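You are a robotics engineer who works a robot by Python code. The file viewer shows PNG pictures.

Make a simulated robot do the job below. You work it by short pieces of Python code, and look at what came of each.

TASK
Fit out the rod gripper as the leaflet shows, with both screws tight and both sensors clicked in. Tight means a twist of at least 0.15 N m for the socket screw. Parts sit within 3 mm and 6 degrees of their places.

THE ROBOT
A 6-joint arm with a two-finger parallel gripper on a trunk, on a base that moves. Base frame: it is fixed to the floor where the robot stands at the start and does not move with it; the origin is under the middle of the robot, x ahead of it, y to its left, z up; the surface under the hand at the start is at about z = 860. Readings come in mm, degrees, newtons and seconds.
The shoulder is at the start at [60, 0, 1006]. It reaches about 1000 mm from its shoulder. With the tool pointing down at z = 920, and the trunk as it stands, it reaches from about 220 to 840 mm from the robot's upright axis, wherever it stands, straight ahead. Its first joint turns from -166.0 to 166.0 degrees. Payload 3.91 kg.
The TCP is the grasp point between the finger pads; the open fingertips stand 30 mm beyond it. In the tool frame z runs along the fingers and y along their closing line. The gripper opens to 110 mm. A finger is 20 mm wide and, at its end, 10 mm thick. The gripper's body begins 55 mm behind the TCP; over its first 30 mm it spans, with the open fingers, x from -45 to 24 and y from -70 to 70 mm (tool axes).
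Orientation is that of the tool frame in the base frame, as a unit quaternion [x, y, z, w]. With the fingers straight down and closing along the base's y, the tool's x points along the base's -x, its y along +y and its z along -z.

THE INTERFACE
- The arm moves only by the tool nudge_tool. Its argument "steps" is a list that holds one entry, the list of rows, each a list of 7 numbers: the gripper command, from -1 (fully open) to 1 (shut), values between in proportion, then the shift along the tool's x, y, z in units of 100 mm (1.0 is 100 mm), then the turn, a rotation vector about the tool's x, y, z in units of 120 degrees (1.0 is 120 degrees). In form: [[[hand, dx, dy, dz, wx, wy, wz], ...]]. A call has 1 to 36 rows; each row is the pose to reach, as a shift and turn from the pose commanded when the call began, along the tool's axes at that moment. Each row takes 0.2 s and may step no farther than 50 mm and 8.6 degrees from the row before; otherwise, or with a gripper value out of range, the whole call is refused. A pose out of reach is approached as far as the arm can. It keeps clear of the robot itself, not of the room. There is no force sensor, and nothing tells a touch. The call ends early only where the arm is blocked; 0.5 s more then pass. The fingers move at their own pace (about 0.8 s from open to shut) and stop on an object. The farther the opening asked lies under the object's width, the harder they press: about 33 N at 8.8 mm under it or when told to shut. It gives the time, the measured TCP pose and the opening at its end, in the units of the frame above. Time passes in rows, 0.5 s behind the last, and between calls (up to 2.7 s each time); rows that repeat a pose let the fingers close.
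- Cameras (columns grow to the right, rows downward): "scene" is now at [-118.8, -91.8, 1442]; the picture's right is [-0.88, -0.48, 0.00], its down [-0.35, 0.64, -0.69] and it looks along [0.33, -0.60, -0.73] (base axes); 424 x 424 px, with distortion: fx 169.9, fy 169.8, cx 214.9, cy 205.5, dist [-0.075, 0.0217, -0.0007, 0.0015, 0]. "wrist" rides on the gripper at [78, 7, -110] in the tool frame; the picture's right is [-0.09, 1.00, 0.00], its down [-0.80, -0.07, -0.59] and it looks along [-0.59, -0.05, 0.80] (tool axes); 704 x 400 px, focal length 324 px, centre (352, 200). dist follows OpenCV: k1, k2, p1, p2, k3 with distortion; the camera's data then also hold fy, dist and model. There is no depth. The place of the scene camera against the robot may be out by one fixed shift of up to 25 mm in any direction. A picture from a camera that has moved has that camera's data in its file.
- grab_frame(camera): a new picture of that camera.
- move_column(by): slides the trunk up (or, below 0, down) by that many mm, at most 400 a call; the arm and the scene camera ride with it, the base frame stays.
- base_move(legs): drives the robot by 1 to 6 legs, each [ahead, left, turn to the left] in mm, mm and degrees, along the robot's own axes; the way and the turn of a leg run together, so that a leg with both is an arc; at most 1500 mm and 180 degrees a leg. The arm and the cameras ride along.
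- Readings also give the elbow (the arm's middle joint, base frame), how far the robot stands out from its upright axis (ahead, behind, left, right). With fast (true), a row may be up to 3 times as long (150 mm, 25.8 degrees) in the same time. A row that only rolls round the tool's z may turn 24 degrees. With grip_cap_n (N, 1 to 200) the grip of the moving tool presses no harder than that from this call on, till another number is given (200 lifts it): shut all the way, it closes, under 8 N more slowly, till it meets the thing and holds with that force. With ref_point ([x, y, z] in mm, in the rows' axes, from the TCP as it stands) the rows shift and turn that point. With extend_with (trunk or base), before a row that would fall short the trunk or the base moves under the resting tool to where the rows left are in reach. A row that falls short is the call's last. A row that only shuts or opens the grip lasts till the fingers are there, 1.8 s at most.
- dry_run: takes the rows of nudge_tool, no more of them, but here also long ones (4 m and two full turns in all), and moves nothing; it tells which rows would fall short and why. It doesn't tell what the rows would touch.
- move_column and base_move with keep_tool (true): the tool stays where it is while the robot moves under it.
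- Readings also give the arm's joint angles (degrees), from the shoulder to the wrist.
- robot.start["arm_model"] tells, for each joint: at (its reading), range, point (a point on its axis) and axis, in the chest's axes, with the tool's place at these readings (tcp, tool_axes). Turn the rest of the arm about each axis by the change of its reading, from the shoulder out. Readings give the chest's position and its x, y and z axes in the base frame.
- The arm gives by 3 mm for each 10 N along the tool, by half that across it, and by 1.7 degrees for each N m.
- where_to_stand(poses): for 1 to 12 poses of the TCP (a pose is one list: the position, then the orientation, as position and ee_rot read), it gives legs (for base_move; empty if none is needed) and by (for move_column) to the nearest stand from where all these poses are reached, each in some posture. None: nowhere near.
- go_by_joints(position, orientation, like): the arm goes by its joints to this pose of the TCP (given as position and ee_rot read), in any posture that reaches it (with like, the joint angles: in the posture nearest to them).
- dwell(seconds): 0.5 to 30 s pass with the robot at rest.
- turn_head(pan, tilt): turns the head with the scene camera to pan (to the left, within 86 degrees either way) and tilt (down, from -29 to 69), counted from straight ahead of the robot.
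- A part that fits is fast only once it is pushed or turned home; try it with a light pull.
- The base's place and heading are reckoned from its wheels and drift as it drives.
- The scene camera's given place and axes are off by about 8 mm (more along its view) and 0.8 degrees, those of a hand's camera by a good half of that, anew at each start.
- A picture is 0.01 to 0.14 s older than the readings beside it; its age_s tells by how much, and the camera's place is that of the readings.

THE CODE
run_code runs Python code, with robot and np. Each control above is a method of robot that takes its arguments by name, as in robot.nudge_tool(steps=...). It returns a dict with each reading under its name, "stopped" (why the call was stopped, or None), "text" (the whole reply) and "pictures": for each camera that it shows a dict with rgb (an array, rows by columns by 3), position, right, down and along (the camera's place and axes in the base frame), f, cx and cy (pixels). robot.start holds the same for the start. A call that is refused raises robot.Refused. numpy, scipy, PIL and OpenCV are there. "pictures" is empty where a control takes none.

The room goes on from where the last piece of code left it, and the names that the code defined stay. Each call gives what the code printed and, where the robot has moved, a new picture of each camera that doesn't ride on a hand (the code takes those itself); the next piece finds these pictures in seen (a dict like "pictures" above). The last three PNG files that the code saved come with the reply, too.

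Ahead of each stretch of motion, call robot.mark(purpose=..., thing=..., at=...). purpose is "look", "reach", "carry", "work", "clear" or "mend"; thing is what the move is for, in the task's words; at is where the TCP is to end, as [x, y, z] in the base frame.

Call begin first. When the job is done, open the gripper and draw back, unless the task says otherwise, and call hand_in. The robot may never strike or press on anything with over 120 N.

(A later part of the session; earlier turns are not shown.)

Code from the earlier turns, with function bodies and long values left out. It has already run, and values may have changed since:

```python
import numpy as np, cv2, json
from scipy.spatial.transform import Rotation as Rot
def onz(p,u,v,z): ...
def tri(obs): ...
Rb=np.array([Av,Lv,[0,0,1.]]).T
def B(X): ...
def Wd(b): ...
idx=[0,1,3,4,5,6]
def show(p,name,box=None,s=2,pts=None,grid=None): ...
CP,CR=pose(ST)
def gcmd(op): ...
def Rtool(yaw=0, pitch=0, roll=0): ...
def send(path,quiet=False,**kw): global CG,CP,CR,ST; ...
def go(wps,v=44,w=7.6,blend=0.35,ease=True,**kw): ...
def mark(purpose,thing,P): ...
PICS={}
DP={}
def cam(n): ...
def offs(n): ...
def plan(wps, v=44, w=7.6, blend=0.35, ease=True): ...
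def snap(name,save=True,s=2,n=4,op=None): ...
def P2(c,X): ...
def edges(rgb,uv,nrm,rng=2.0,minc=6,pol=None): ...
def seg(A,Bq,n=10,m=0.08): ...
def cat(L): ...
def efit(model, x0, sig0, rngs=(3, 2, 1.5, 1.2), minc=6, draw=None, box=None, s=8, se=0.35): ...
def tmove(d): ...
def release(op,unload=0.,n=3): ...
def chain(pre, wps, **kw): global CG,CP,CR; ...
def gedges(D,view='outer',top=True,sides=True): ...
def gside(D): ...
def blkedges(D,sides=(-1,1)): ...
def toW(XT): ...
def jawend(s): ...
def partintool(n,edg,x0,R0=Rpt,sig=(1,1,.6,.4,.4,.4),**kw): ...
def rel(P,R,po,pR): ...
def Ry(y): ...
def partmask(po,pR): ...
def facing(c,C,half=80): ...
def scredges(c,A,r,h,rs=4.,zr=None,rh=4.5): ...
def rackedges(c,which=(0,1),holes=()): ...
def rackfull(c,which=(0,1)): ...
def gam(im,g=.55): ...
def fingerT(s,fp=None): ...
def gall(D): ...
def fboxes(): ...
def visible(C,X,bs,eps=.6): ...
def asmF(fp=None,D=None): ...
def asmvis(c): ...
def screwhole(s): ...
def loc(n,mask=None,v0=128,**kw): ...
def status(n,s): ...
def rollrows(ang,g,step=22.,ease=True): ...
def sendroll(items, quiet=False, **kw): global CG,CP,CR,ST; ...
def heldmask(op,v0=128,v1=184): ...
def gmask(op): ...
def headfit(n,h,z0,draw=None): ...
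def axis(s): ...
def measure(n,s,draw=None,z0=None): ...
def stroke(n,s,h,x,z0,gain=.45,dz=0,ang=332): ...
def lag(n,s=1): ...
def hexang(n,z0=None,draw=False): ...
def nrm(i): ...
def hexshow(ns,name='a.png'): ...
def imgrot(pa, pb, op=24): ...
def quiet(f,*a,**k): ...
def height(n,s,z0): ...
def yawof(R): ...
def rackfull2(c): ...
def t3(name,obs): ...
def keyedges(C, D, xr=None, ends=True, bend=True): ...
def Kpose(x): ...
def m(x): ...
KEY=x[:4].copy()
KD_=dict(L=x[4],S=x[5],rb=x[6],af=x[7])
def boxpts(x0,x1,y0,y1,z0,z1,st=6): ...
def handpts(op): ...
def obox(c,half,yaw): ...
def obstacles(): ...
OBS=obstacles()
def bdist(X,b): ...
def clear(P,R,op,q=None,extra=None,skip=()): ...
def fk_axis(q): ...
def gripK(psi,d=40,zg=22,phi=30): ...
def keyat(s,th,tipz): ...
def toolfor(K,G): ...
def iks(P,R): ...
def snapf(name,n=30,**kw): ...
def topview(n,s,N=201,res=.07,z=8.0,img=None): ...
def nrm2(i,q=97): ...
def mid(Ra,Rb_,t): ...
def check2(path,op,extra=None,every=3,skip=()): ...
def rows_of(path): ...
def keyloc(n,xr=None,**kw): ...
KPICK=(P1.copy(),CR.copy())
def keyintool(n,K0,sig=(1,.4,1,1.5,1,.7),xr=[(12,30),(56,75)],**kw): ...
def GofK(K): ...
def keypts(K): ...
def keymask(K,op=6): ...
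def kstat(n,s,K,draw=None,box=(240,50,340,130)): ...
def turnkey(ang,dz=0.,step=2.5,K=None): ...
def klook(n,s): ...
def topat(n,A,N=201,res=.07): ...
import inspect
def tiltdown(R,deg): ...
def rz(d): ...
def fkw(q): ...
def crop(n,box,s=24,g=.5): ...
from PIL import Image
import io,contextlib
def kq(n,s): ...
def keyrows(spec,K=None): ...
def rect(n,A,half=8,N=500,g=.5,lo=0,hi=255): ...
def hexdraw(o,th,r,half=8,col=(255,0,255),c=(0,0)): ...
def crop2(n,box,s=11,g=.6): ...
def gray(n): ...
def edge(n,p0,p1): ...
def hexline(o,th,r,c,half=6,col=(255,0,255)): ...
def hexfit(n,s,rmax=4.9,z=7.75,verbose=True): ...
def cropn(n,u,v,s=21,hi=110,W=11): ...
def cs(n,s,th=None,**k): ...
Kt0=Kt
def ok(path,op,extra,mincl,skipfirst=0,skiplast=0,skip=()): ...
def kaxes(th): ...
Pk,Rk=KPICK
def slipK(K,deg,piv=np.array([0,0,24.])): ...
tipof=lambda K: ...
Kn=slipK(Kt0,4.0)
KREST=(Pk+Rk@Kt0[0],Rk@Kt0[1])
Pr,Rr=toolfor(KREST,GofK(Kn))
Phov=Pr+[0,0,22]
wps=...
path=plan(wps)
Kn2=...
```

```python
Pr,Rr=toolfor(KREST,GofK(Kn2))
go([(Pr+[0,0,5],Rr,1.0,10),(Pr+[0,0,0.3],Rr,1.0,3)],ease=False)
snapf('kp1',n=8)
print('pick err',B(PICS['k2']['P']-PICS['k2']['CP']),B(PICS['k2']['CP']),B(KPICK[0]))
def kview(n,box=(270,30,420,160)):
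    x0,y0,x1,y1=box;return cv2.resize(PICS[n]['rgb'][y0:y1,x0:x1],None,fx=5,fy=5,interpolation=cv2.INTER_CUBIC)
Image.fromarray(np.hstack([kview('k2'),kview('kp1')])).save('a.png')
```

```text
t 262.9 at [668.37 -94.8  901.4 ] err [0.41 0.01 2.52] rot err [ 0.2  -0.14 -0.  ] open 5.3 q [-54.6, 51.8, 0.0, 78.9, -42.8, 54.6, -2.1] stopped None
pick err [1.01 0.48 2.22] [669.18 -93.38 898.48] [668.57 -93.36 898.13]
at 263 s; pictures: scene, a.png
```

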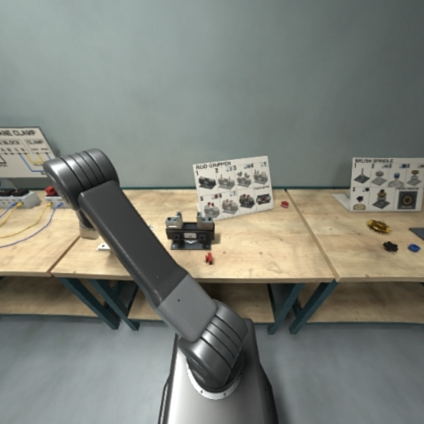

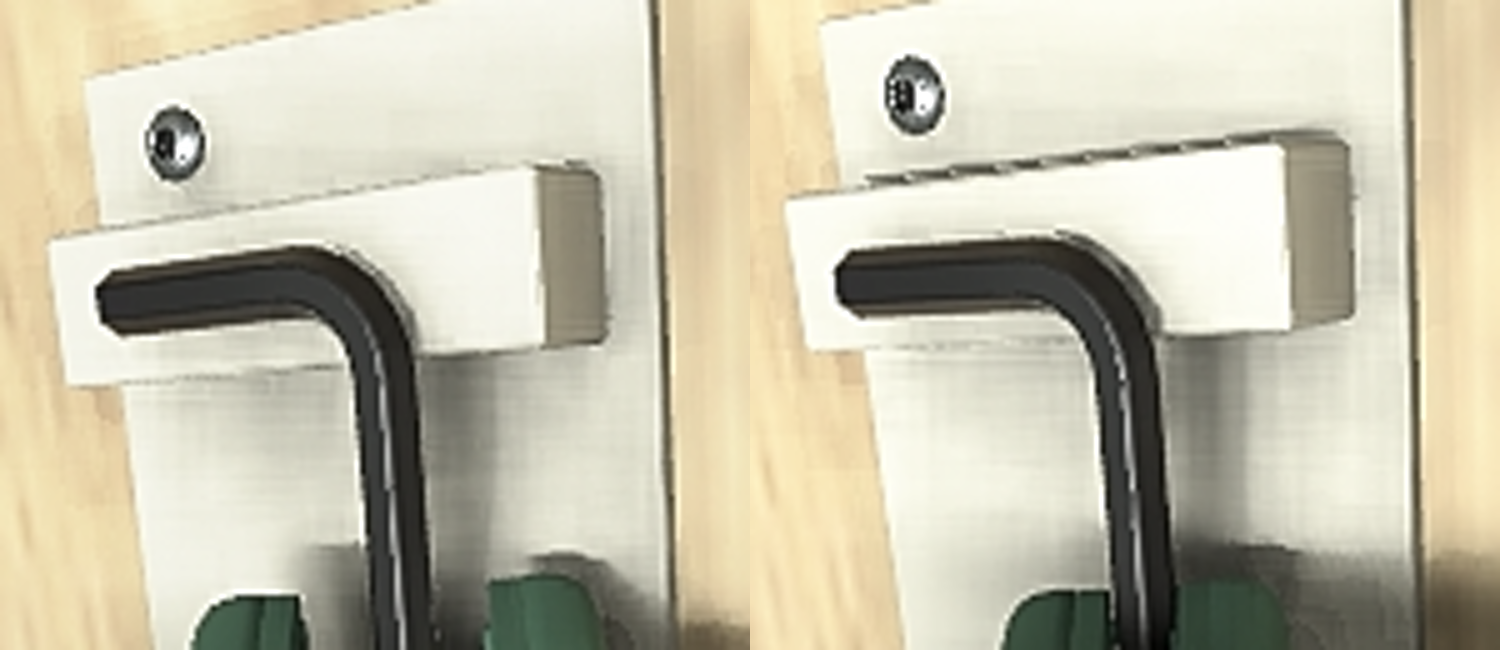

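```python
r1=Wd([515,-455,875]);r2=Wd([908,-888,875])
for nm,r in (('red1',r1),('red2',r2)):
    out=[]
    for n,p in PICS.items():
        try:
            c=cam(n);v=r-c['position']
            if v@c['along']<=0: continue
            uv=P2(c,np.array([r]))[0]
            if 5<uv[0]<699 and 5<uv[1]<395:
                im=p['rgb'].astype(int);u,vv=uv.round().astype(int);w=im[max(0,vv-40):vv+40,max(0,u-40):u+40]
                red=((w[...,0]>w[...,1]*2)&(w[...,0]>50)&(w[...,0]>w[...,2]*1.7)).sum()
                if red>30: out.append((red,n,uv.round(0),round(np.linalg.norm(v)),B(c['position']).round(0)))
        except Exception as ex: pass
    print(nm);[print('  ',o) for o in sorted(out,key=lambda o:-o[0])[:16]]
```

```text
red1
   (np.int64(2731), 's1j2', array([87., 53.]), 331, array([ 552., -252., 1134.]))
   (np.int64(2725), 's1j2b', array([87., 53.]), 331, array([ 552., -252., 1134.]))
   (np.int64(1229), 's1j3', array([194., 207.]), 368, array([ 603., -209., 1134.]))
   (np.int64(812), 'fix1', array([280.,   9.]), 326, array([ 486., -392., 1194.]))
   (np.int64(753), 's1c', array([468., 205.]), 403, array([ 715., -277., 1176.]))
   (np.int64(736), 's2g', array([357., 201.]), 325, array([ 710., -477., 1135.]))
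   (np.int64(733), 's1d', array([479., 224.]), 375, array([ 713., -277., 1139.]))
   (np.int64(725), 's2f', array([358., 201.]), 325, array([ 709., -476., 1135.]))
   (np.int64(724), 's2i', array([357., 201.]), 326, array([ 709., -476., 1136.]))
   (np.int64(705), 's2h', array([358., 200.]), 326, array([ 710., -476., 1135.]))
   (np.int64(696), 'k17', array([322., 135.]), 418, array([ 676., -164., 1128.]))
   (np.int64(559), 's1f', array([474., 229.]), 373, array([ 712., -275., 1135.]))
   (np.int64(553), 's1h', array([474., 229.]), 374, array([ 712., -273., 1135.]))
   (np.int64(531), 's1i', array([474., 230.]), 375, array([ 713., -272., 1135.]))
   (np.int64(526), 'f2c', array([492.,  53.]), 291, array([ 614., -525., 1140.]))
   (np.int64(525), 'f2d', array([507.,  62.]), 267, array([ 613., -524., 1114.]))
red2
   (np.int64(677), 'pin2h', array([ 53., 313.]), 647, array([ 541., -430., 1147.]))
   (np.int64(670), 'pin2d', array([ 51., 317.]), 643, array([ 541., -432., 1142.]))
   (np.int64(659), 'pin2f', array([ 33., 335.]), 633, array([ 542., -431., 1113.]))
   (np.int64(450), 'fix1', array([ 72., 310.]), 725, array([ 486., -392., 1194.]))
   (np.int64(251), 'kl5', array([442.,  39.]), 825, array([ 586., -166., 1108.]))
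   (np.int64(249), 'k10', array([441.,  27.]), 827, array([ 590., -162., 1109.]))
   (np.int64(226), 'k5', array([440.,  82.]), 830, array([ 568., -170., 1117.]))
   (np.int64(220), 'k9', array([442.,  83.]), 828, array([ 567., -171., 1109.]))
   (np.int64(219), 'k6', array([440.,  82.]), 830, array([ 565., -171., 1113.]))
   (np.int64(217), 'k4', array([438.,  84.]), 832, array([ 570., -170., 1122.]))
   (np.int64(214), 'k7', array([440.,  82.]), 830, array([ 565., -171., 1113.]))
   (np.int64(206), 'k8', array([441.,  82.]), 829, array([ 568., -171., 1113.]))
   (np.int64(190), 'kl4', array([440., 167.]), 821, array([ 535., -196., 1110.]))
   (np.int64(181), 'kl0', array([436., 171.]), 824, array([ 533., -197., 1120.]))
   (np.int64(179), 'kl2', array([439., 180.]), 820, array([ 528., -201., 1113.]))
   (np.int64(173), 'kl3', array([439., 180.]), 819, array([ 531., -201., 1113.]))
at 263 s; pictures: none, as the robot has not moved
```

```python
def around(n,r,W=42,s=6,g=.6):
    c=cam(n);u,v=P2(c,np.array([r]))[0].round().astype(int);im=np.pad(PICS[n]['rgb'],((W,W),(W,W),(0,0)))
    o=cv2.resize(gam(im[v:v+2*W,u:u+2*W],g),None,fx=s,fy=s,interpolation=cv2.INTER_CUBIC).copy();cv2.putText(o,f'{n} {u-W},{v-W}',(5,20),0,.7,(0,0,255),2);return o
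Image.fromarray(np.vstack([np.hstack([around(n,r1) for n in ns]) for ns in (('s1j2','s1j3','fix1'),('s1c','s2g','k17'),('f2c','s2c','f2d'))])).save('a.png')
Image.fromarray(np.vstack([np.hstack([around(n,r2,28,9) for n in ns]) for ns in (('pin2h','pin2f','fix1'),('kl5','k5','kl0'))])).save('b.png')
for n in ('leaf1','leaf2'): show(PICS[n],n+'.png',s=2) if n=='leaf2' else None
```

```text
at 263 s; pictures: a.png, b.png, leaf2.png
```

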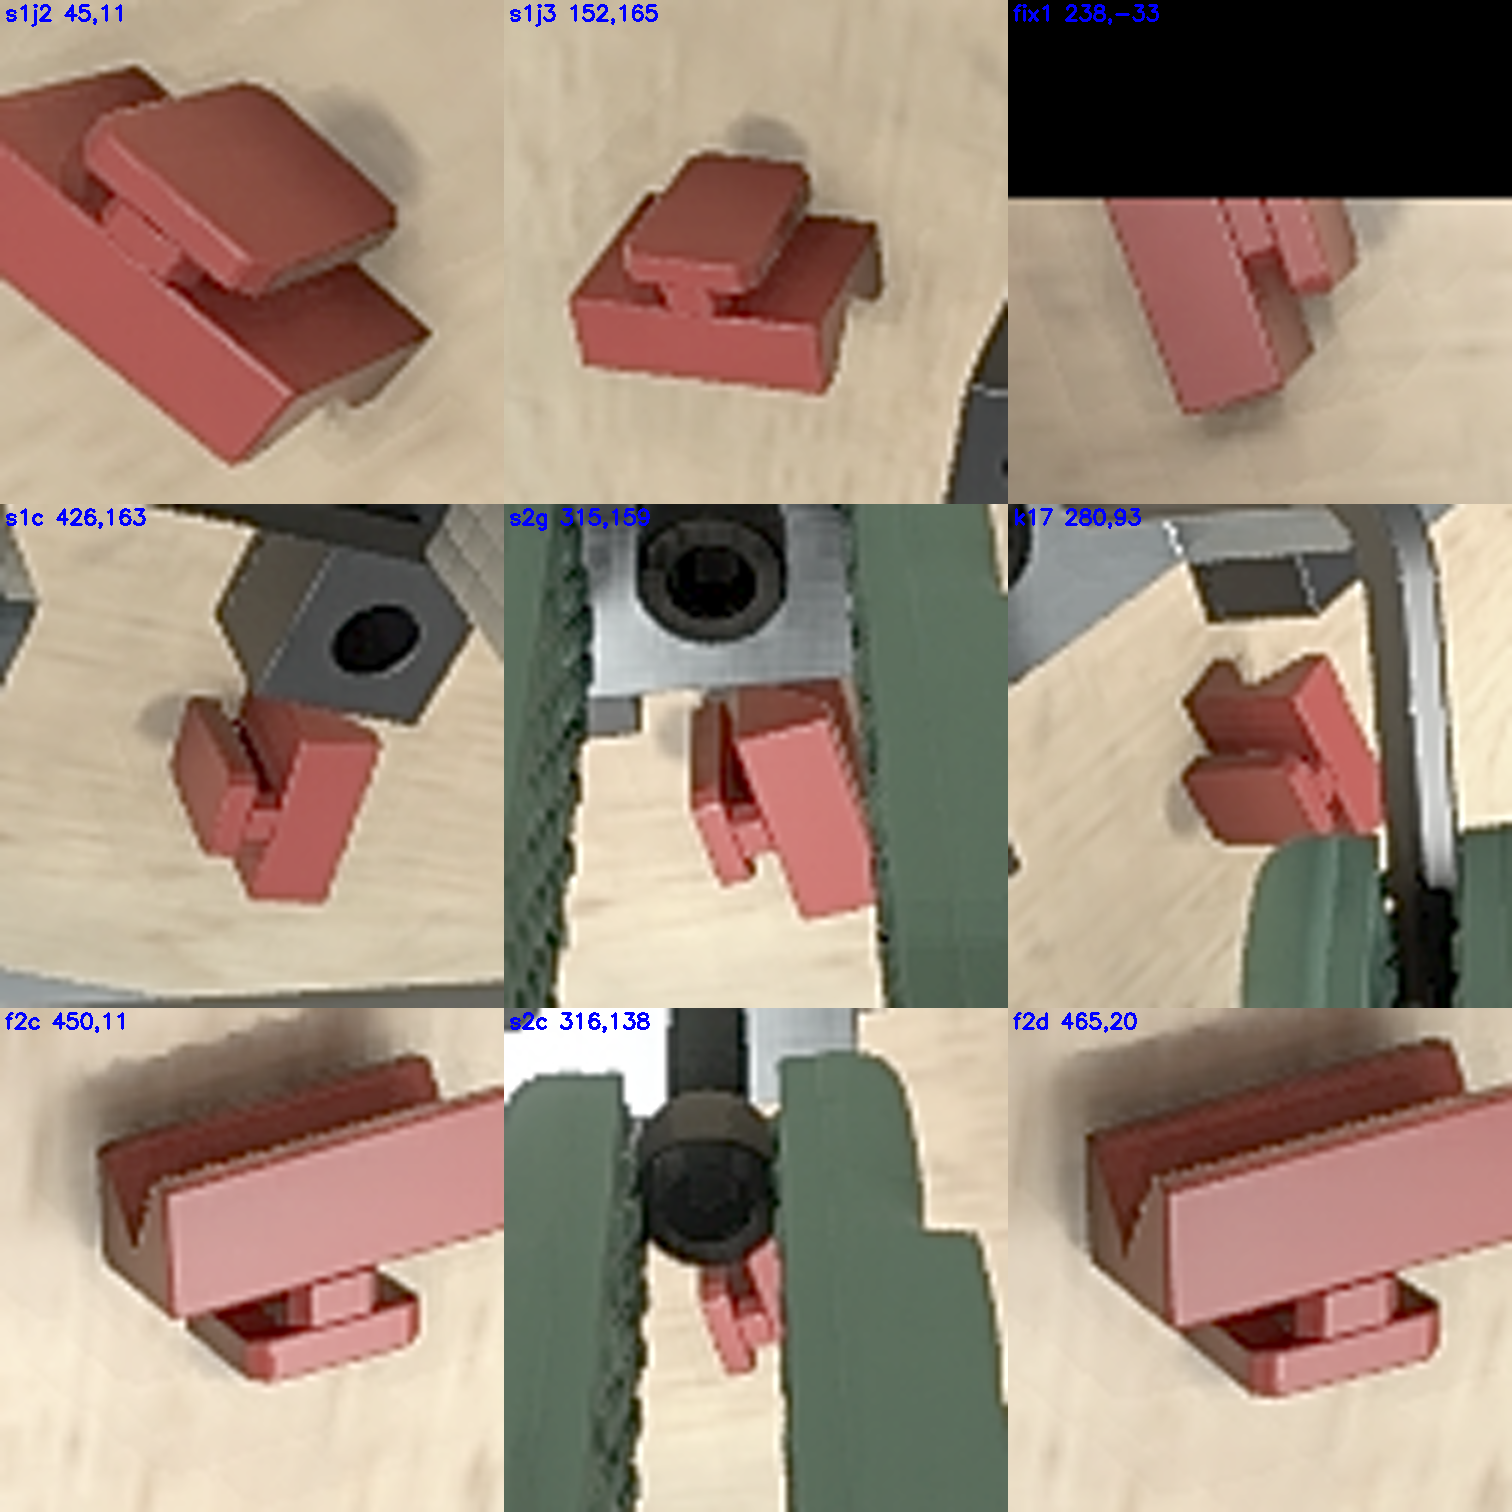

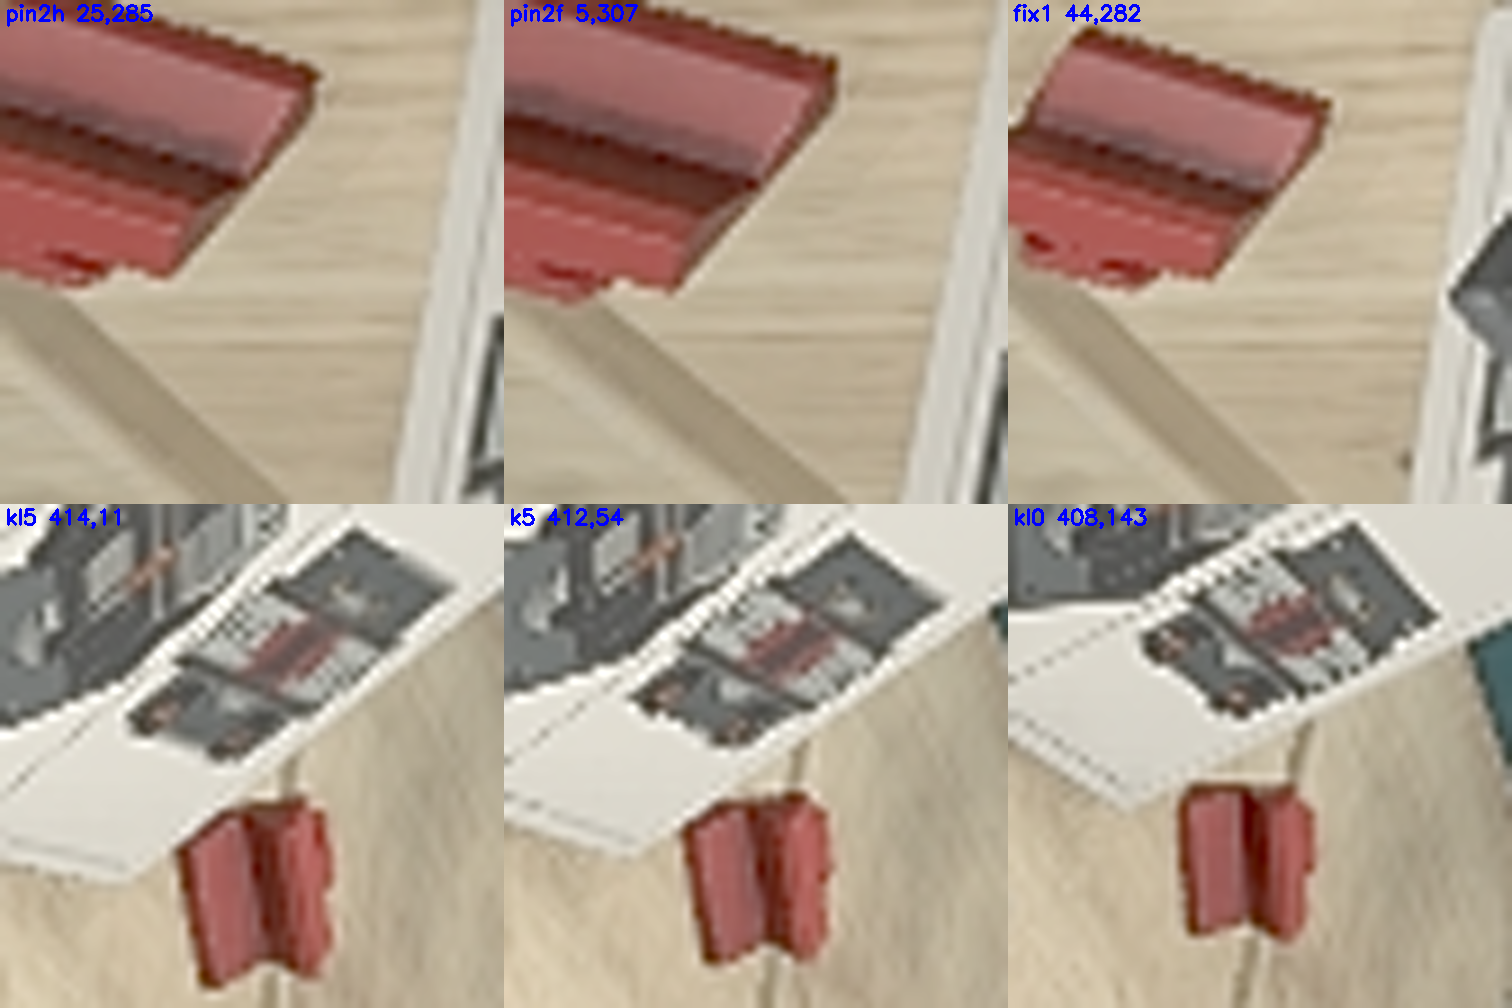

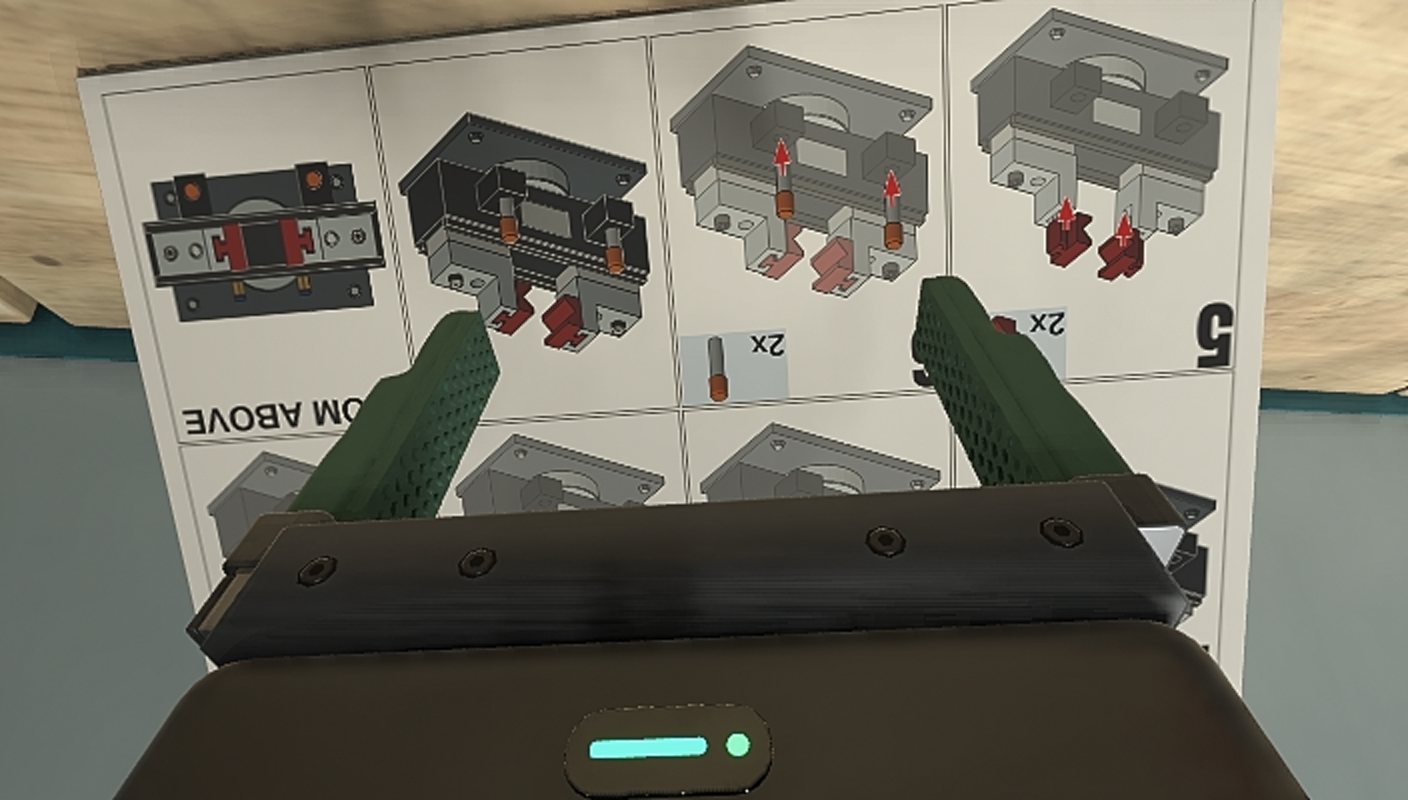

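```python
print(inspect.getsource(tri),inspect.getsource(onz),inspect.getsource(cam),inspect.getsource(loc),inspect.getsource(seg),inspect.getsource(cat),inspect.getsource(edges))
print([ (n,n in DP) for n in ('s1j2','s1j3','fix1','s1c','s2g','k17','f2c','f2d','pin2h','pin2f','kl0','kl5')])
px=lambda x0,y0,X,Y,ox,oy,s=6:(x0+(X-ox+.5)/s-.5,y0+(Y-oy+.5)/s-.5)
for z in (885,890,895):
    print(z)
    for n,o,pts in (('s1j3',(152,165,504,0),[(572,300),(585,363),(825,392),(818,323),(625,255),(748,268)]),('s1c',(426,163,0,504),[(252,898),(327,903),(381,742),(301,738)]),('f2c',(450,11,0,1008),[(168,1197),(177,1319)])):
        print('  ',n,[B(onz(cam(n),px(o[0],o[1],X,Y,o[2],o[3]),z))[:2].round(1) for X,Y in pts])
```

```text
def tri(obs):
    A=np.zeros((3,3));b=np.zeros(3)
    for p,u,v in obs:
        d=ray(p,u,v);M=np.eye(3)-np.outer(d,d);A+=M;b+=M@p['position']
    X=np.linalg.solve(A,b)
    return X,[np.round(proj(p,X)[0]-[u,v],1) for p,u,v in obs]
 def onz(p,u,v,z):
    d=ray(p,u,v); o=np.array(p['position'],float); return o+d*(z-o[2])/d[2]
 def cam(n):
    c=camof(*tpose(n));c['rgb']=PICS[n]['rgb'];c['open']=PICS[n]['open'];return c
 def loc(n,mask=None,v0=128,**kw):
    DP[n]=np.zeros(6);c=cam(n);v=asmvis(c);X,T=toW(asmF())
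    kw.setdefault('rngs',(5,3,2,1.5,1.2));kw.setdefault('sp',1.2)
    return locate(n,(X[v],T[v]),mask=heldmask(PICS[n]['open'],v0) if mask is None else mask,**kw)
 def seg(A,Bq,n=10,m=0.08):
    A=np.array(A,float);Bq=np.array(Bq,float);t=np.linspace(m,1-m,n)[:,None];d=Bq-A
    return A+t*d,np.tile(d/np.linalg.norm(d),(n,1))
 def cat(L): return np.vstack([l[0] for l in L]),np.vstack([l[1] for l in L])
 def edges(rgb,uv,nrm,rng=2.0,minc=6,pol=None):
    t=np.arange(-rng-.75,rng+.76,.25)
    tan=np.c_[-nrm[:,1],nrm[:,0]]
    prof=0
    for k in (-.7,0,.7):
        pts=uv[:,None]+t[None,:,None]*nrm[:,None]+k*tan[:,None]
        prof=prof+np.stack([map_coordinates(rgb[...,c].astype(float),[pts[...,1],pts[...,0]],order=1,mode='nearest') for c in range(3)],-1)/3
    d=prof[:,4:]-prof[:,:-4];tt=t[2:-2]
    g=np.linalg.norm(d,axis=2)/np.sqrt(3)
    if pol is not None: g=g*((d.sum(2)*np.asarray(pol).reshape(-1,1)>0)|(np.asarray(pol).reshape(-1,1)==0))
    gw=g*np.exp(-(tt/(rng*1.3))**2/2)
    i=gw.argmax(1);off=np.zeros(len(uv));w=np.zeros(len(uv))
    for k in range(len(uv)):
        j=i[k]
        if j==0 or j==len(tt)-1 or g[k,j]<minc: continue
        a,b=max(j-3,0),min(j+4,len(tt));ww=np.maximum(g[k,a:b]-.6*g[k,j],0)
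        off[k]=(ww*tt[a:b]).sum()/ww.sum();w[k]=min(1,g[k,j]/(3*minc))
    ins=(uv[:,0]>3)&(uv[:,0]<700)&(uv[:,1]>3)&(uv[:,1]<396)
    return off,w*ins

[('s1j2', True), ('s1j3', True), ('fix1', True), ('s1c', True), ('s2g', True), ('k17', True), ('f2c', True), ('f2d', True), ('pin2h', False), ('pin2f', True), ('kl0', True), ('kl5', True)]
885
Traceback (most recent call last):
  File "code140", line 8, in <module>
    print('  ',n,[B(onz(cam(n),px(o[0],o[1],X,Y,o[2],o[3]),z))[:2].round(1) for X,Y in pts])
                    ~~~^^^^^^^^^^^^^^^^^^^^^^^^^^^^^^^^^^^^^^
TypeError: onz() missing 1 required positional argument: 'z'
at 263 s; pictures: none, as the robot has not moved
```

```python
for z in (885,890,895):
    print(z)
    for n,o,pts in (('s1j3',(152,165,504,0),[(572,300),(585,363),(825,392),(818,323),(625,255),(748,268)]),('s1c',(426,163,0,504),[(252,898),(327,903),(381,742),(301,738)]),('f2c',(450,11,0,1008),[(168,1197),(177,1319)])):
        print('  ',n,[B(onz(cam(n),*px(o[0],o[1],X,Y,o[2],o[3]),z))[:2].round(1) for X,Y in pts])
print(B(onz(cam('s1j3'),*px(152,165,876,223,504,0),860.3)),B(onz(cam('f2c'),*px(450,11,101,1150,0,1008),860.3)))
```

```text
885
   s1j3 [array([ 489.7, -464.7]), array([ 491.6, -478.7]), array([ 530.8, -472.5]), array([ 528.8, -456.8]), array([ 498.1, -451.8]), array([ 517.2, -448.2])]
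   s1c [array([ 488. , -462.7]), array([ 489.7, -477.9]), array([ 529.3, -470.6]), array([ 527.3, -455.5])]
   f2c [array([ 530.2, -466.1]), array([ 527.5, -451.8])]
890
   s1j3 [array([ 492. , -459.5]), array([ 493.9, -473.3]), array([ 532.3, -467.3]), array([ 530.3, -451.8]), array([ 500.2, -446.9]), array([ 518.9, -443.5])]
   s1c [array([ 491.9, -459.5]), array([ 493.5, -474.4]), array([ 532.5, -467.3]), array([ 530.5, -452.5])]
   f2c [array([ 531.9, -467.2]), array([ 529.2, -453.2])]
895
   s1j3 [array([ 494.3, -454.4]), array([ 496.1, -467.9]), array([ 533.7, -462. ]), array([ 531.8, -446.9]), array([ 502.3, -442.1]), array([ 520.7, -438.7])]
   s1c [array([ 495.8, -456.3]), array([ 497.4, -471. ]), array([ 535.7, -463.9]), array([ 533.7, -449.4])]
   f2c [array([ 533.5, -468.4]), array([ 530.9, -454.7])]
[ 529.85 -454.09  860.3 ] [ 531.34 -467.07  860.3 ]
at 263 s; pictures: none, as the robot has not moved
```

```python
PD=dict(t=14.8,w=19.6,h=30.,wn=5.,n1=4.8,n2=10.,wh=10.,dv=8.,hv=12.,zr=0.,zt=0.,ch=1.2)
def prism(poly,ax,lo,hi):
    # poly 2D (closed, any order) extruded along ax; returns triangles' owner quads and edges
    def P3(p,k): return np.array([p[0],k,p[1]]) if ax==1 else np.array([p[0],p[1],k])
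    n=len(poly);E=[];Tt=[]
    for i in range(n):
        a,b=poly[i],poly[(i+1)%n]
        E+=[(P3(a,lo),P3(b,lo)),(P3(a,hi),P3(b,hi)),(P3(a,lo),P3(a,hi))]
        Tt+=[[P3(a,lo),P3(b,lo),P3(b,hi)],[P3(a,lo),P3(b,hi),P3(a,hi)]]
    for i in range(1,n-1):
        for k in (lo,hi): Tt.append([P3(poly[0],k),P3(poly[i],k),P3(poly[i+1],k)])
    return E,Tt
def padmesh(D):
    t,w,h=D['t'],D['w'],D['h']
    body=[(-t+D['dv'],h/2),(-t,h/2+D['hv']),(-t,h),(0,h),(0,0),(-t,0),(-t,h/2-D['hv'])]
    E1,T1=prism(body,1,-w,w)
    E2,T2=prism([(0,-D['wn']),(D['n1'],-D['wn']),(D['n1'],D['wn']),(0,D['wn'])],2,D['zr'],h-D['zt'])
    a,b,c,ch=D['n1'],D['n2'],D['wh'],D['ch']
    E3,T3=prism([(a,-c+ch),(a+ch,-c),(b-ch,-c),(b,-c+ch),(b,c-ch),(b-ch,c),(a+ch,c),(a,c-ch)],2,D['zr'],h-D['zt'])
    return E1+E2+E3,np.array(T1+T2+T3)
def meshpts(E,step=2.5,cnt=None):
    L=[];cn=[]
    for i,(a,b) in enumerate(E):
        k=cnt[i] if cnt else int(np.linalg.norm(b-a)/step);cn.append(k)
        if k>0: L.append(seg(a,b,k,.5 if k==1 else max(.06,.5/k)))
    return cat(L),cn
def visible(C,X,Tr,eps=.25):
    d=X-C;Ln=np.linalg.norm(d,axis=1);d=d/Ln[:,None];e1=Tr[:,1]-Tr[:,0];e2=Tr[:,2]-Tr[:,0];s=C-Tr[:,0]
    hh=np.cross(d[:,None],e2[None]);a=(e1[None]*hh).sum(2);f=1/np.where(np.abs(a)<1e-9,1e-9,a)
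    u=f*(s[None]*hh).sum(2);q=np.cross(s,e1);v=f*(d@q.T);tt=f*(e2*q).sum(1)[None]
    return ~((u>1e-4)&(v>1e-4)&(u+v<1-1e-4)&(tt<Ln[:,None]-eps)).any(1)
def padpose(x): return Wd([x[0],x[1],860.3]),Rb@rz(x[2])
def redmask(rgb,dil=2):
    im=cv2.GaussianBlur(rgb.astype(np.float32),(0,0),.6);m=((im[...,0]>1.45*im[...,1])&(im[...,0]>1.35*im[...,2])&(im[...,1]<im[...,2]*1.35+6)&(im[...,0]>25)).astype(np.uint8)
    return cv2.dilate(m,np.ones((2*dil+1,)*2,np.uint8))
def padfit(names,x0,keys=(),sig=(3,3,4),sk=1.,shift=.6,rngs=(4,3,2,1.5,1.2),D0=None,**kw):
    D0=D0 or PD;E,Tr=padmesh(D0);(X,T),cn=meshpts(E);o,R=padpose(x0);cs_=[];vis=[]
    for n in names:
        c=cam(n);c['mask']=redmask(c['rgb']);c['rgb']=gam(c['rgb'],.7);cs_.append(c);vis.append(visible(R.T@(c['position']-o),X,Tr))
    nk=len(keys)
    def m(x):
        D=dict(D0);D.update(zip(keys,x[3:3+nk]));(X,T),_=meshpts(padmesh(D)[0],cnt=cn);o,R=padpose(x);out=[]
        for i,(c,v) in enumerate(zip(cs_,vis)): out.append((c,X[v]@R.T+o+x[3+nk+3*i:6+nk+3*i],T[v]@R.T))
        return out
    x=efit(m,list(x0)+[D0[k] for k in keys]+[0]*3*len(names),list(sig)+[sk]*nk+[shift]*3*len(names),rngs=rngs,**kw)
    D=dict(D0);D.update(zip(keys,x[3:3+nk]));return x[:3],D,m(x)
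def sheet(ms,file,W=42,s=6,cols=3):
    T_=[]
    for c,X,T in ms:
        uv=P2(c,X);u,v=np.median(uv,0).round().astype(int);im=np.pad(c['rgb'],((W+60,W+60),(W+60,W+60),(0,0)))
        o=cv2.resize(im[v+60:v+60+2*W,u+60:u+60+2*W],None,fx=s,fy=s,interpolation=cv2.INTER_CUBIC).copy()
        for p in uv: cv2.circle(o,(int((p[0]-u+W+.5)*s),int((p[1]-v+W+.5)*s)),1,(0,255,255),-1)
        T_.append(o)
    while len(T_)%cols: T_.append(0*T_[0])
    Image.fromarray(np.vstack([np.hstack(T_[i:i+cols]) for i in range(0,len(T_),cols)])).save(file)
nm=['s1j2','s1j3','fix1','s1c','s2g','k17','f2c','f2d']
with contextlib.redirect_stdout(io.StringIO()):
    x1,D1,ms=padfit(nm,[511.2,-456,100.5],keys=['t','w','h','wn','n1','n2','wh','dv','hv'],sk=1.5)
    x1,D1,ms=padfit(nm,x1,keys=['t','w','h','wn','n1','n2','wh','dv','hv','zr','zt'],sk=1.,D0=D1,rngs=(2,1.5,1.2))
print(x1,{k:round(float(v),2) for k,v in D1.items()});sheet(ms,'a.png',W=50,s=5)
```

```text
[ 510.37 -456.32   98.99] {'t': 14.63, 'w': 19.76, 'h': 29.31, 'wn': 3.46, 'n1': 5.91, 'n2': 10.91, 'wh': 11.2, 'dv': 7.49, 'hv': 15.16, 'zr': 0.45, 'zt': -0.03, 'ch': 1.2}
at 263 s; pictures: a.png
```

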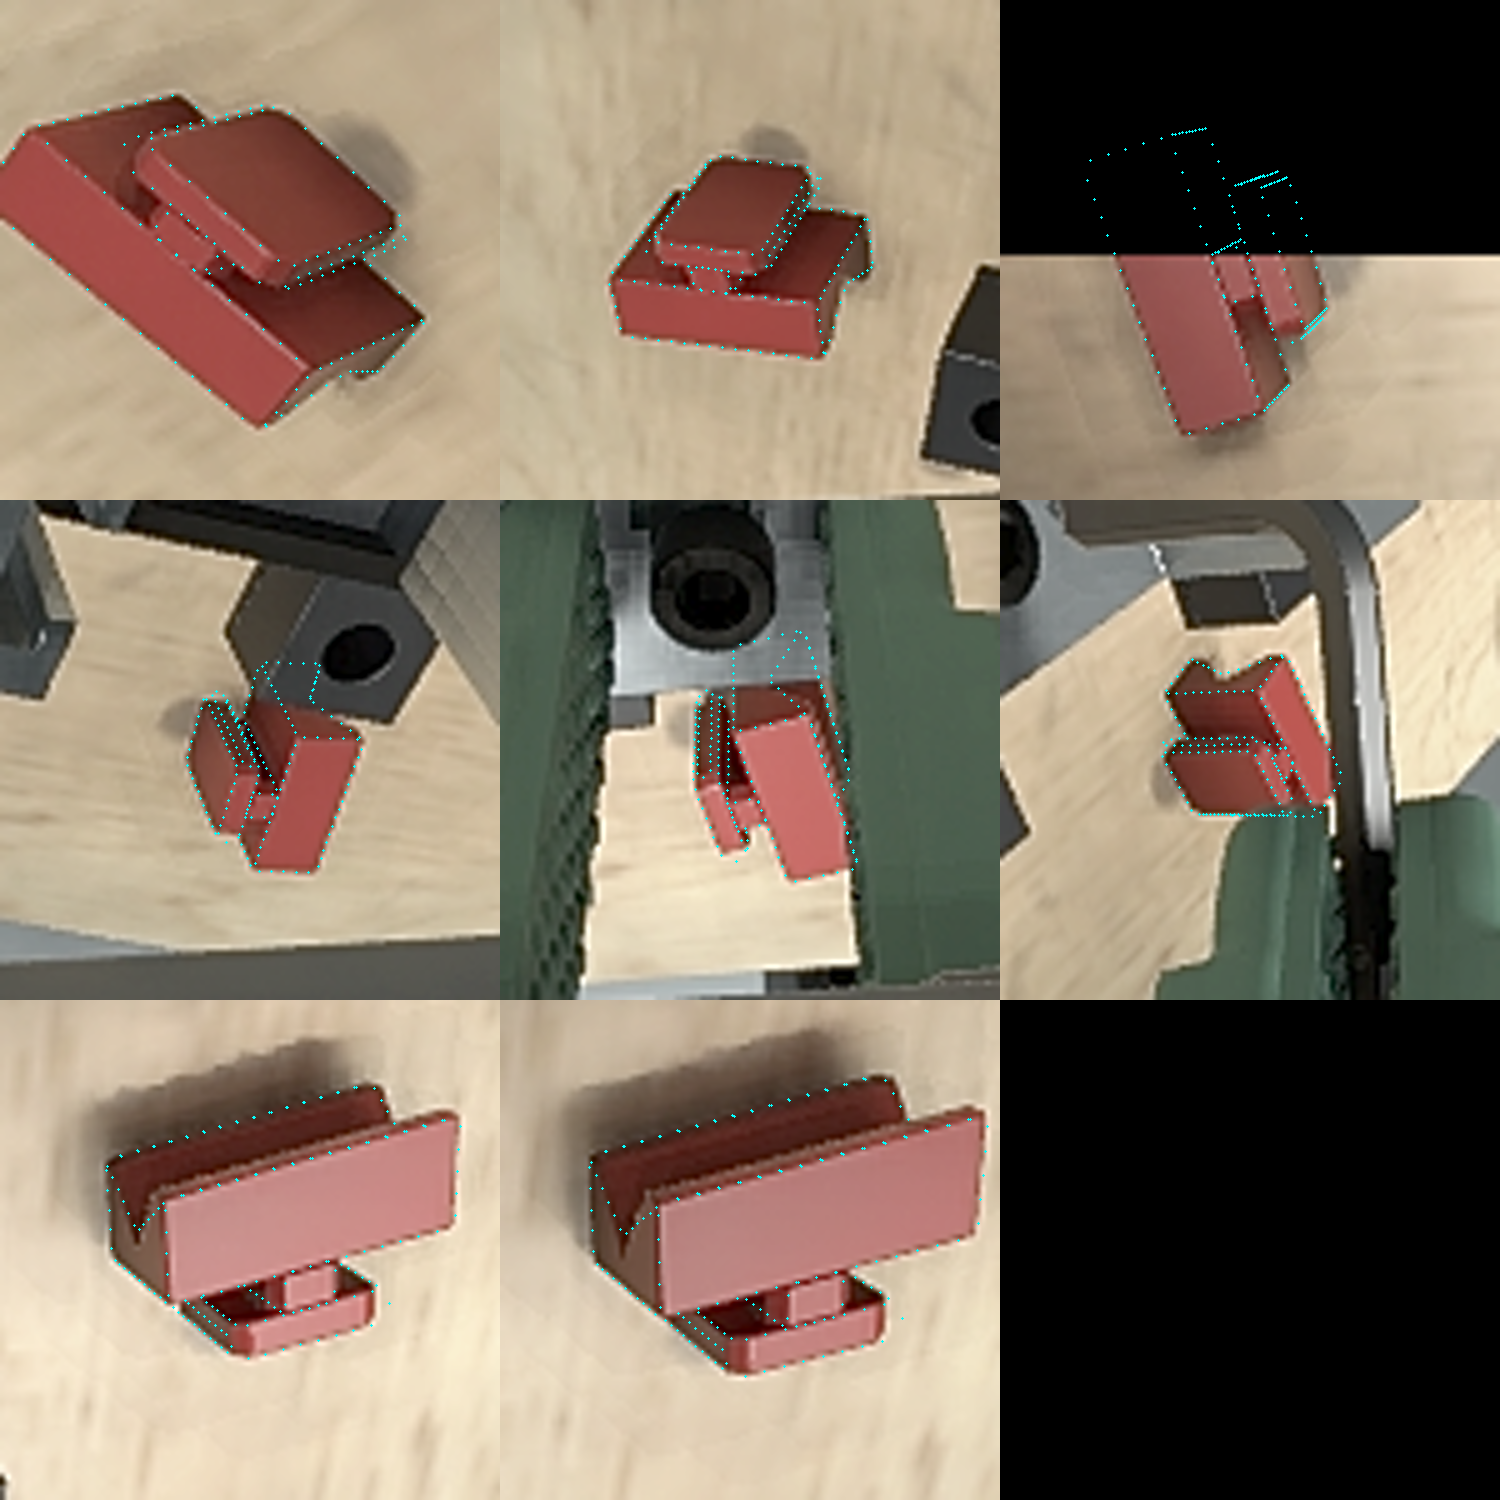

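```python
PD.update(D1);PD['hv']=14.0
def padgrasp(x,top=10.,cx=-9.5):
    o,R=padpose(x);return o+R@[cx,0,PD['h']+top],Rtool(x[2])
Pg,Rg=padgrasp(x1);print(B(Pg),B(Rg[:,0]),[q[idx].round(0) for q in iks(Pg,Rg)])
o_,R_=padpose(x1);OBS['red1']=(o_+R_@[-2,0,15],np.array([13,20,15.]),R_)
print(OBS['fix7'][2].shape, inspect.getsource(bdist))
pre=release(17,n=3)
Phov=Pg+[0,0,38]
g56=gcmd(56)
wps=[(tmove([0,0,-14])+[0,0,10],CR,gcmd(17),14),(tmove([0,0,-30])+[0,0,45],CR,gcmd(17)),(Wd([575,-200,1005]),mid(CR,Rg,.5),g56),(Wd([515,-360,1000]),mid(CR,Rg,.9),g56),(Phov+[0,0,22],Rg,g56),(Phov,Rg,g56,22)]
path=chain(pre,wps);check2(path[:8],17,None,every=1);check2(path,56,None,every=2)
print(clear(Pg,Rg,56,iks(Pg,Rg)[0]))
```

```text
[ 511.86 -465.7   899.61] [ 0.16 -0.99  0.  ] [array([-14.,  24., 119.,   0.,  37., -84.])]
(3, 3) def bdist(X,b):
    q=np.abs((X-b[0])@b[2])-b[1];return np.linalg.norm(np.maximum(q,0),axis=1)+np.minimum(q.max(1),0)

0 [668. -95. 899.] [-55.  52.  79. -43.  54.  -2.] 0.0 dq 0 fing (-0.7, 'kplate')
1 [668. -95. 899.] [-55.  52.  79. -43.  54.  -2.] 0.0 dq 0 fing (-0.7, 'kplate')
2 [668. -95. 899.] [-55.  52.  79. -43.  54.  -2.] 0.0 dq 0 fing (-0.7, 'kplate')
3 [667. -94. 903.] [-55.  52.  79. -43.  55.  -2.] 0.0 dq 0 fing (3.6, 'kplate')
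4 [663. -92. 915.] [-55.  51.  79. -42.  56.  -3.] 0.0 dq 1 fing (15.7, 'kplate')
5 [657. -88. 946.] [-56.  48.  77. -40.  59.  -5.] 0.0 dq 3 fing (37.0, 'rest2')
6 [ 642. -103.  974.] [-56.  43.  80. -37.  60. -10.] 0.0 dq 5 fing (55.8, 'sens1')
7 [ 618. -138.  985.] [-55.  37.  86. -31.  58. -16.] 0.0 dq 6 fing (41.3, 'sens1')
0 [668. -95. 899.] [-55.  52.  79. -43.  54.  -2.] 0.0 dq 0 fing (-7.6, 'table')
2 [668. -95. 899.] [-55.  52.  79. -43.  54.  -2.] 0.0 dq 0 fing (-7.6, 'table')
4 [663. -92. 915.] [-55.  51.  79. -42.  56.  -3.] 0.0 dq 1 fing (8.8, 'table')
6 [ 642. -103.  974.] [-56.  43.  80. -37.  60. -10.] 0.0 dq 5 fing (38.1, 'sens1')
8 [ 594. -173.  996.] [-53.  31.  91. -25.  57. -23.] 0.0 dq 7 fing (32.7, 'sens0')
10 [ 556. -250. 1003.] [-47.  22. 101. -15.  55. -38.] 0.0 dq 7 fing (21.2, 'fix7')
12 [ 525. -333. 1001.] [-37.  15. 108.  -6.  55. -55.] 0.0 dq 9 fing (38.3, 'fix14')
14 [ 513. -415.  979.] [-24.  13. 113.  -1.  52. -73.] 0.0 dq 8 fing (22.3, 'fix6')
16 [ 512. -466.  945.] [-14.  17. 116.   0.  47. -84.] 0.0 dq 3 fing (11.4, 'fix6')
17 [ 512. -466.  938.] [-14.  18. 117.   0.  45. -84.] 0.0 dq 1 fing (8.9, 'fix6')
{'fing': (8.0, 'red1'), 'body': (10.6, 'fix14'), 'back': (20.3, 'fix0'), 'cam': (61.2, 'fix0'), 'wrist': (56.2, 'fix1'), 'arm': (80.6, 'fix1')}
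at 263 s; pictures: none, as the robot has not moved
```

```python
g14=gcmd(14)
pre=release(14,n=3)
wps=[(tmove([0,0,-14])+[0,0,10],CR,g14,14),(tmove([0,0,-30])+[0,0,45],CR,g14),(Wd([568,-195,1005]),mid(CR,Rg,.5),g56),(Wd([508,-360,1000]),mid(CR,Rg,.9),g56),(Phov+[0,0,22],Rg,g56),(Phov,Rg,g56,22)]
path=chain(pre,wps);print(len(path))
mark('clear','hex key',wps[1][0]);send(path[:6])
pk_=snap('kp2',save=False,n=3)
mark('reach','first red V-pad',Pg);send(path[6:])
snapf('p1a',n=10);show(PICS['p1a'],'a.png',s=2);show(PICS['kp2'],'b.png',s=2)
```

```text
19
t 265.0 at [659.22 -87.21 939.8 ] err [0.97 1.91 0.52] rot err [ 0.25 -0.04 -0.  ] open 14.6 q [-55.8, 48.4, 0.0, 77.5, -40.4, 58.8, -5.1] stopped None
t 268.7 at [ 513.24 -465.61  937.8 ] err [1.38 0.09 0.19] rot err [ 0.21 -0.08  0.01] open 56.0 q [-14.9, 17.8, 0.0, 116.7, 0.1, 45.4, -83.7] stopped None
at 269 s; pictures: scene, a.png, b.png
```

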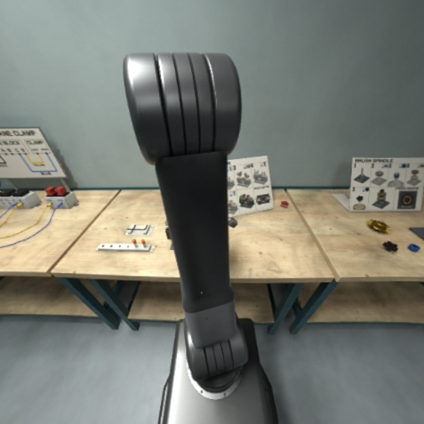

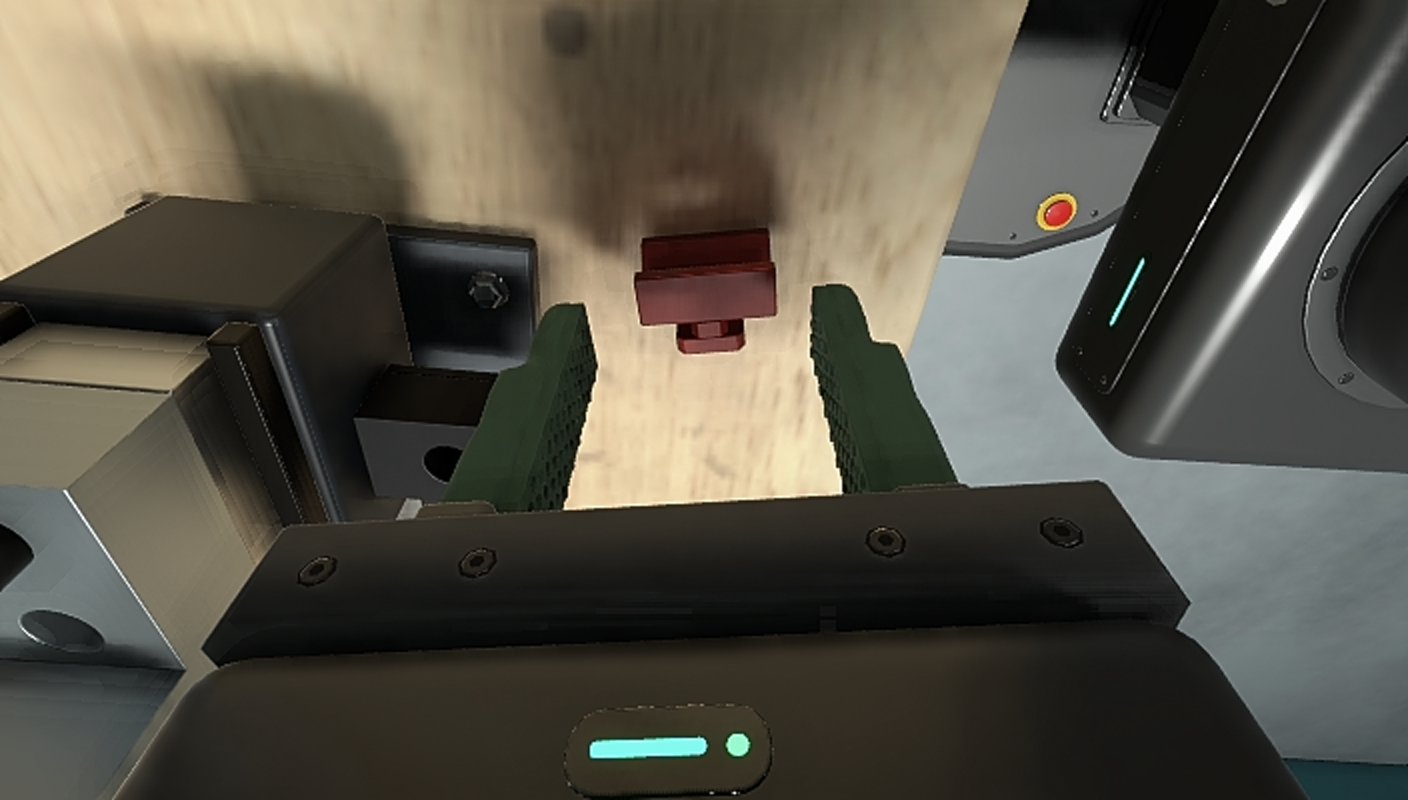

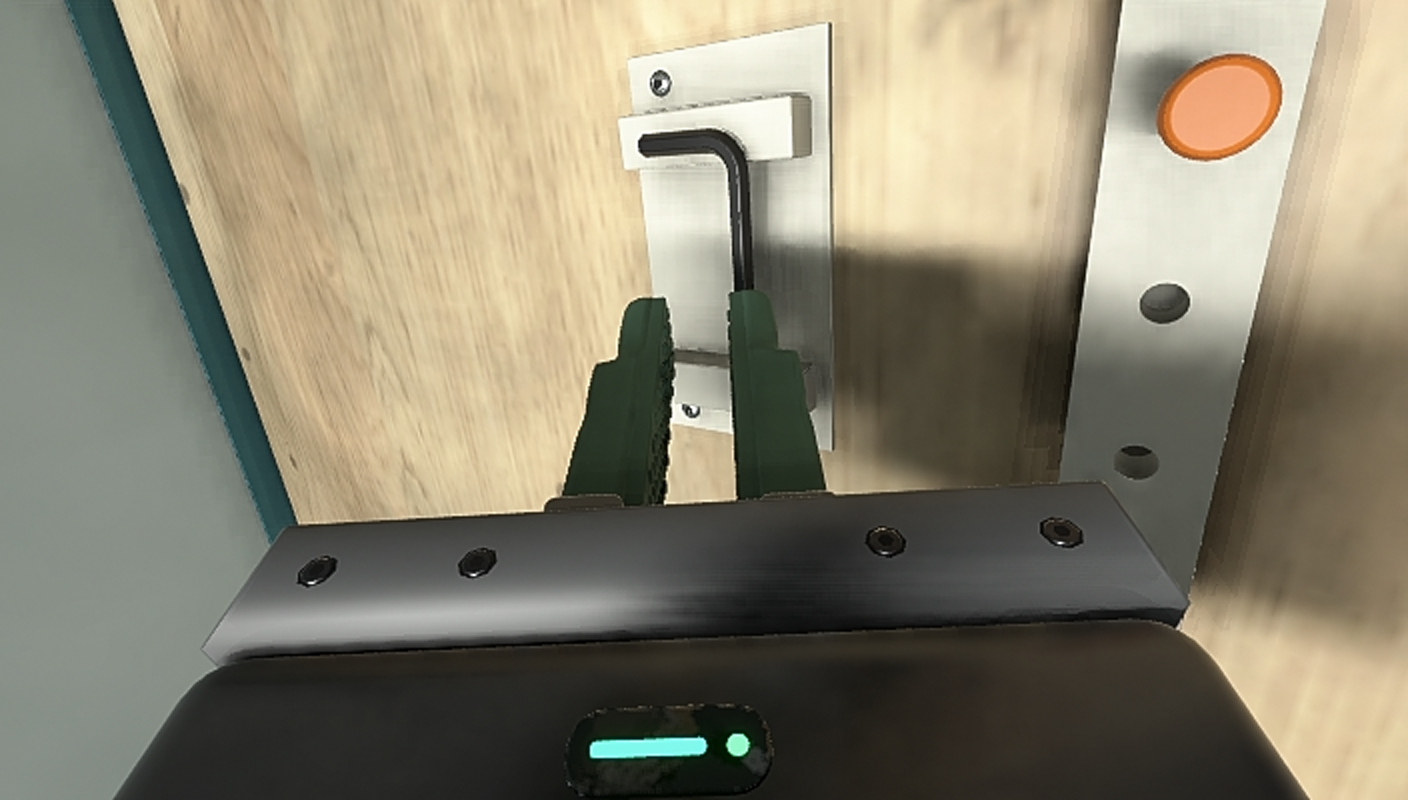

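```python
def prismx(poly,lo,hi):
    E,Tt=prism(poly,2,lo,hi);f=lambda p:np.array([p[2],p[0],p[1]])
    return [(f(a),f(b)) for a,b in E],[[f(p) for p in t] for t in Tt]
def padmesh(D):
    t,w,h=D['t'],D['w'],D['h']
    body=[(-t+D['dv'],h/2),(-t,h/2+D['hv']),(-t,h),(0,h),(0,0),(-t,0),(-t,h/2-D['hv'])]
    E1,T1=prism(body,1,-w,w)
    octa=lambda c,ch:[(-c+ch,0),(c-ch,0),(c,ch),(c,h-ch),(c-ch,h),(-c+ch,h),(-c,h-ch),(-c,ch)]
    E2,T2=prismx(octa(D['wn'],D['ch']),0,D['n1']);E3,T3=prismx(octa(D['wh'],D['ch']),D['n1'],D['n2'])
    return E1+E2+E3,np.array(T1+T2+T3)
PD.update(wn=5.3,wh=10.3,ch=1.8,n1=4.8,n2=10.6,hv=13.)
P_,R_=loc('p1a',mask=gmask(56));print('off',B(offs('p1a')[0]),B(np.degrees(offs('p1a')[1])))
nm=['p1a','s1j2','s1j3','s1c','s2g','k17','f2c','f2d']
with contextlib.redirect_stdout(io.StringIO()):
    x1,D1,ms=padfit(nm,x1,keys=['t','w','h','wn','n1','n2','wh','dv','hv','ch'],sk=.7,rngs=(2,1.5,1.2))
print(x1,{k:round(float(v),2) for k,v in D1.items()});sheet([ms[i] for i in (0,1,2,7)],'a.png',W=47,s=8,cols=2)
```

```text
Traceback (most recent call last):
  File "code145", line 13, in <module>
    P_,R_=loc('p1a',mask=gmask(56));print('off',B(offs('p1a')[0]),B(np.degrees(offs('p1a')[1])))
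          ~~~^^^^^^^^^^^^^^^^^^^^^^
  File "code57", line 5, in loc
    DP[n]=np.zeros(6);c=cam(n);v=asmvis(c);X,T=toW(asmF())
                                 ~~~~~~^^^
  File "code56", line 41, in asmvis
    o,R=Fpose(FIX);X,T=asmF();return visible(R.T@(c['position']-o),X,fboxes())
                                     ~~~~~~~^^^^^^^^^^^^^^^^^^^^^^^^^^^^^^^^^^
  File "code142", line 29, in visible
    d=X-C;Ln=np.linalg.norm(d,axis=1);d=d/Ln[:,None];e1=Tr[:,1]-Tr[:,0];e2=Tr[:,2]-Tr[:,0];s=C-Tr[:,0]
                                                        ~~^^^^^
TypeError: list indices must be integers or slices, not tuple
at 269 s; pictures: none, as the robot has not moved
```

```python
import linecache,re
meshvis_src=inspect.getsource(visible).replace('def visible','def meshvis');exec(meshvis_src,globals())
found=[]
for k,v in list(linecache.cache.items()):
    if k.startswith('code') and len(v)==4:
        src=''.join(v[2])
        for name in ('visible','prism','sheet','rect','crop','edge','gray','ok','cs','around','px','rz','redmask','meshpts','hexfit','kq','fkw'):
            if re.search(r'^(def %s\(|%s=)'%(name,name),src,re.M): found.append((name,k))
print(sorted(found))
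```

```text
[('around', 'code139'), ('crop', 'code105'), ('cs', 'code121'), ('cs', 'code29'), ('cs', 'code41'), ('cs', 'code43'), ('cs', 'code45'), ('cs', 'code50'), ('cs', 'code56'), ('cs', 'code75'), ('edge', 'code115'), ('fkw', 'code100'), ('gray', 'code115'), ('hexfit', 'code120'), ('kq', 'code108'), ('meshpts', 'code142'), ('ok', 'code128'), ('prism', 'code142'), ('px', 'code140'), ('rect', 'code110'), ('redmask', 'code142'), ('rz', 'code99'), ('sheet', 'code142'), ('visible', 'code142'), ('visible', 'code56')]
at 269 s; pictures: none, as the robot has not moved
```

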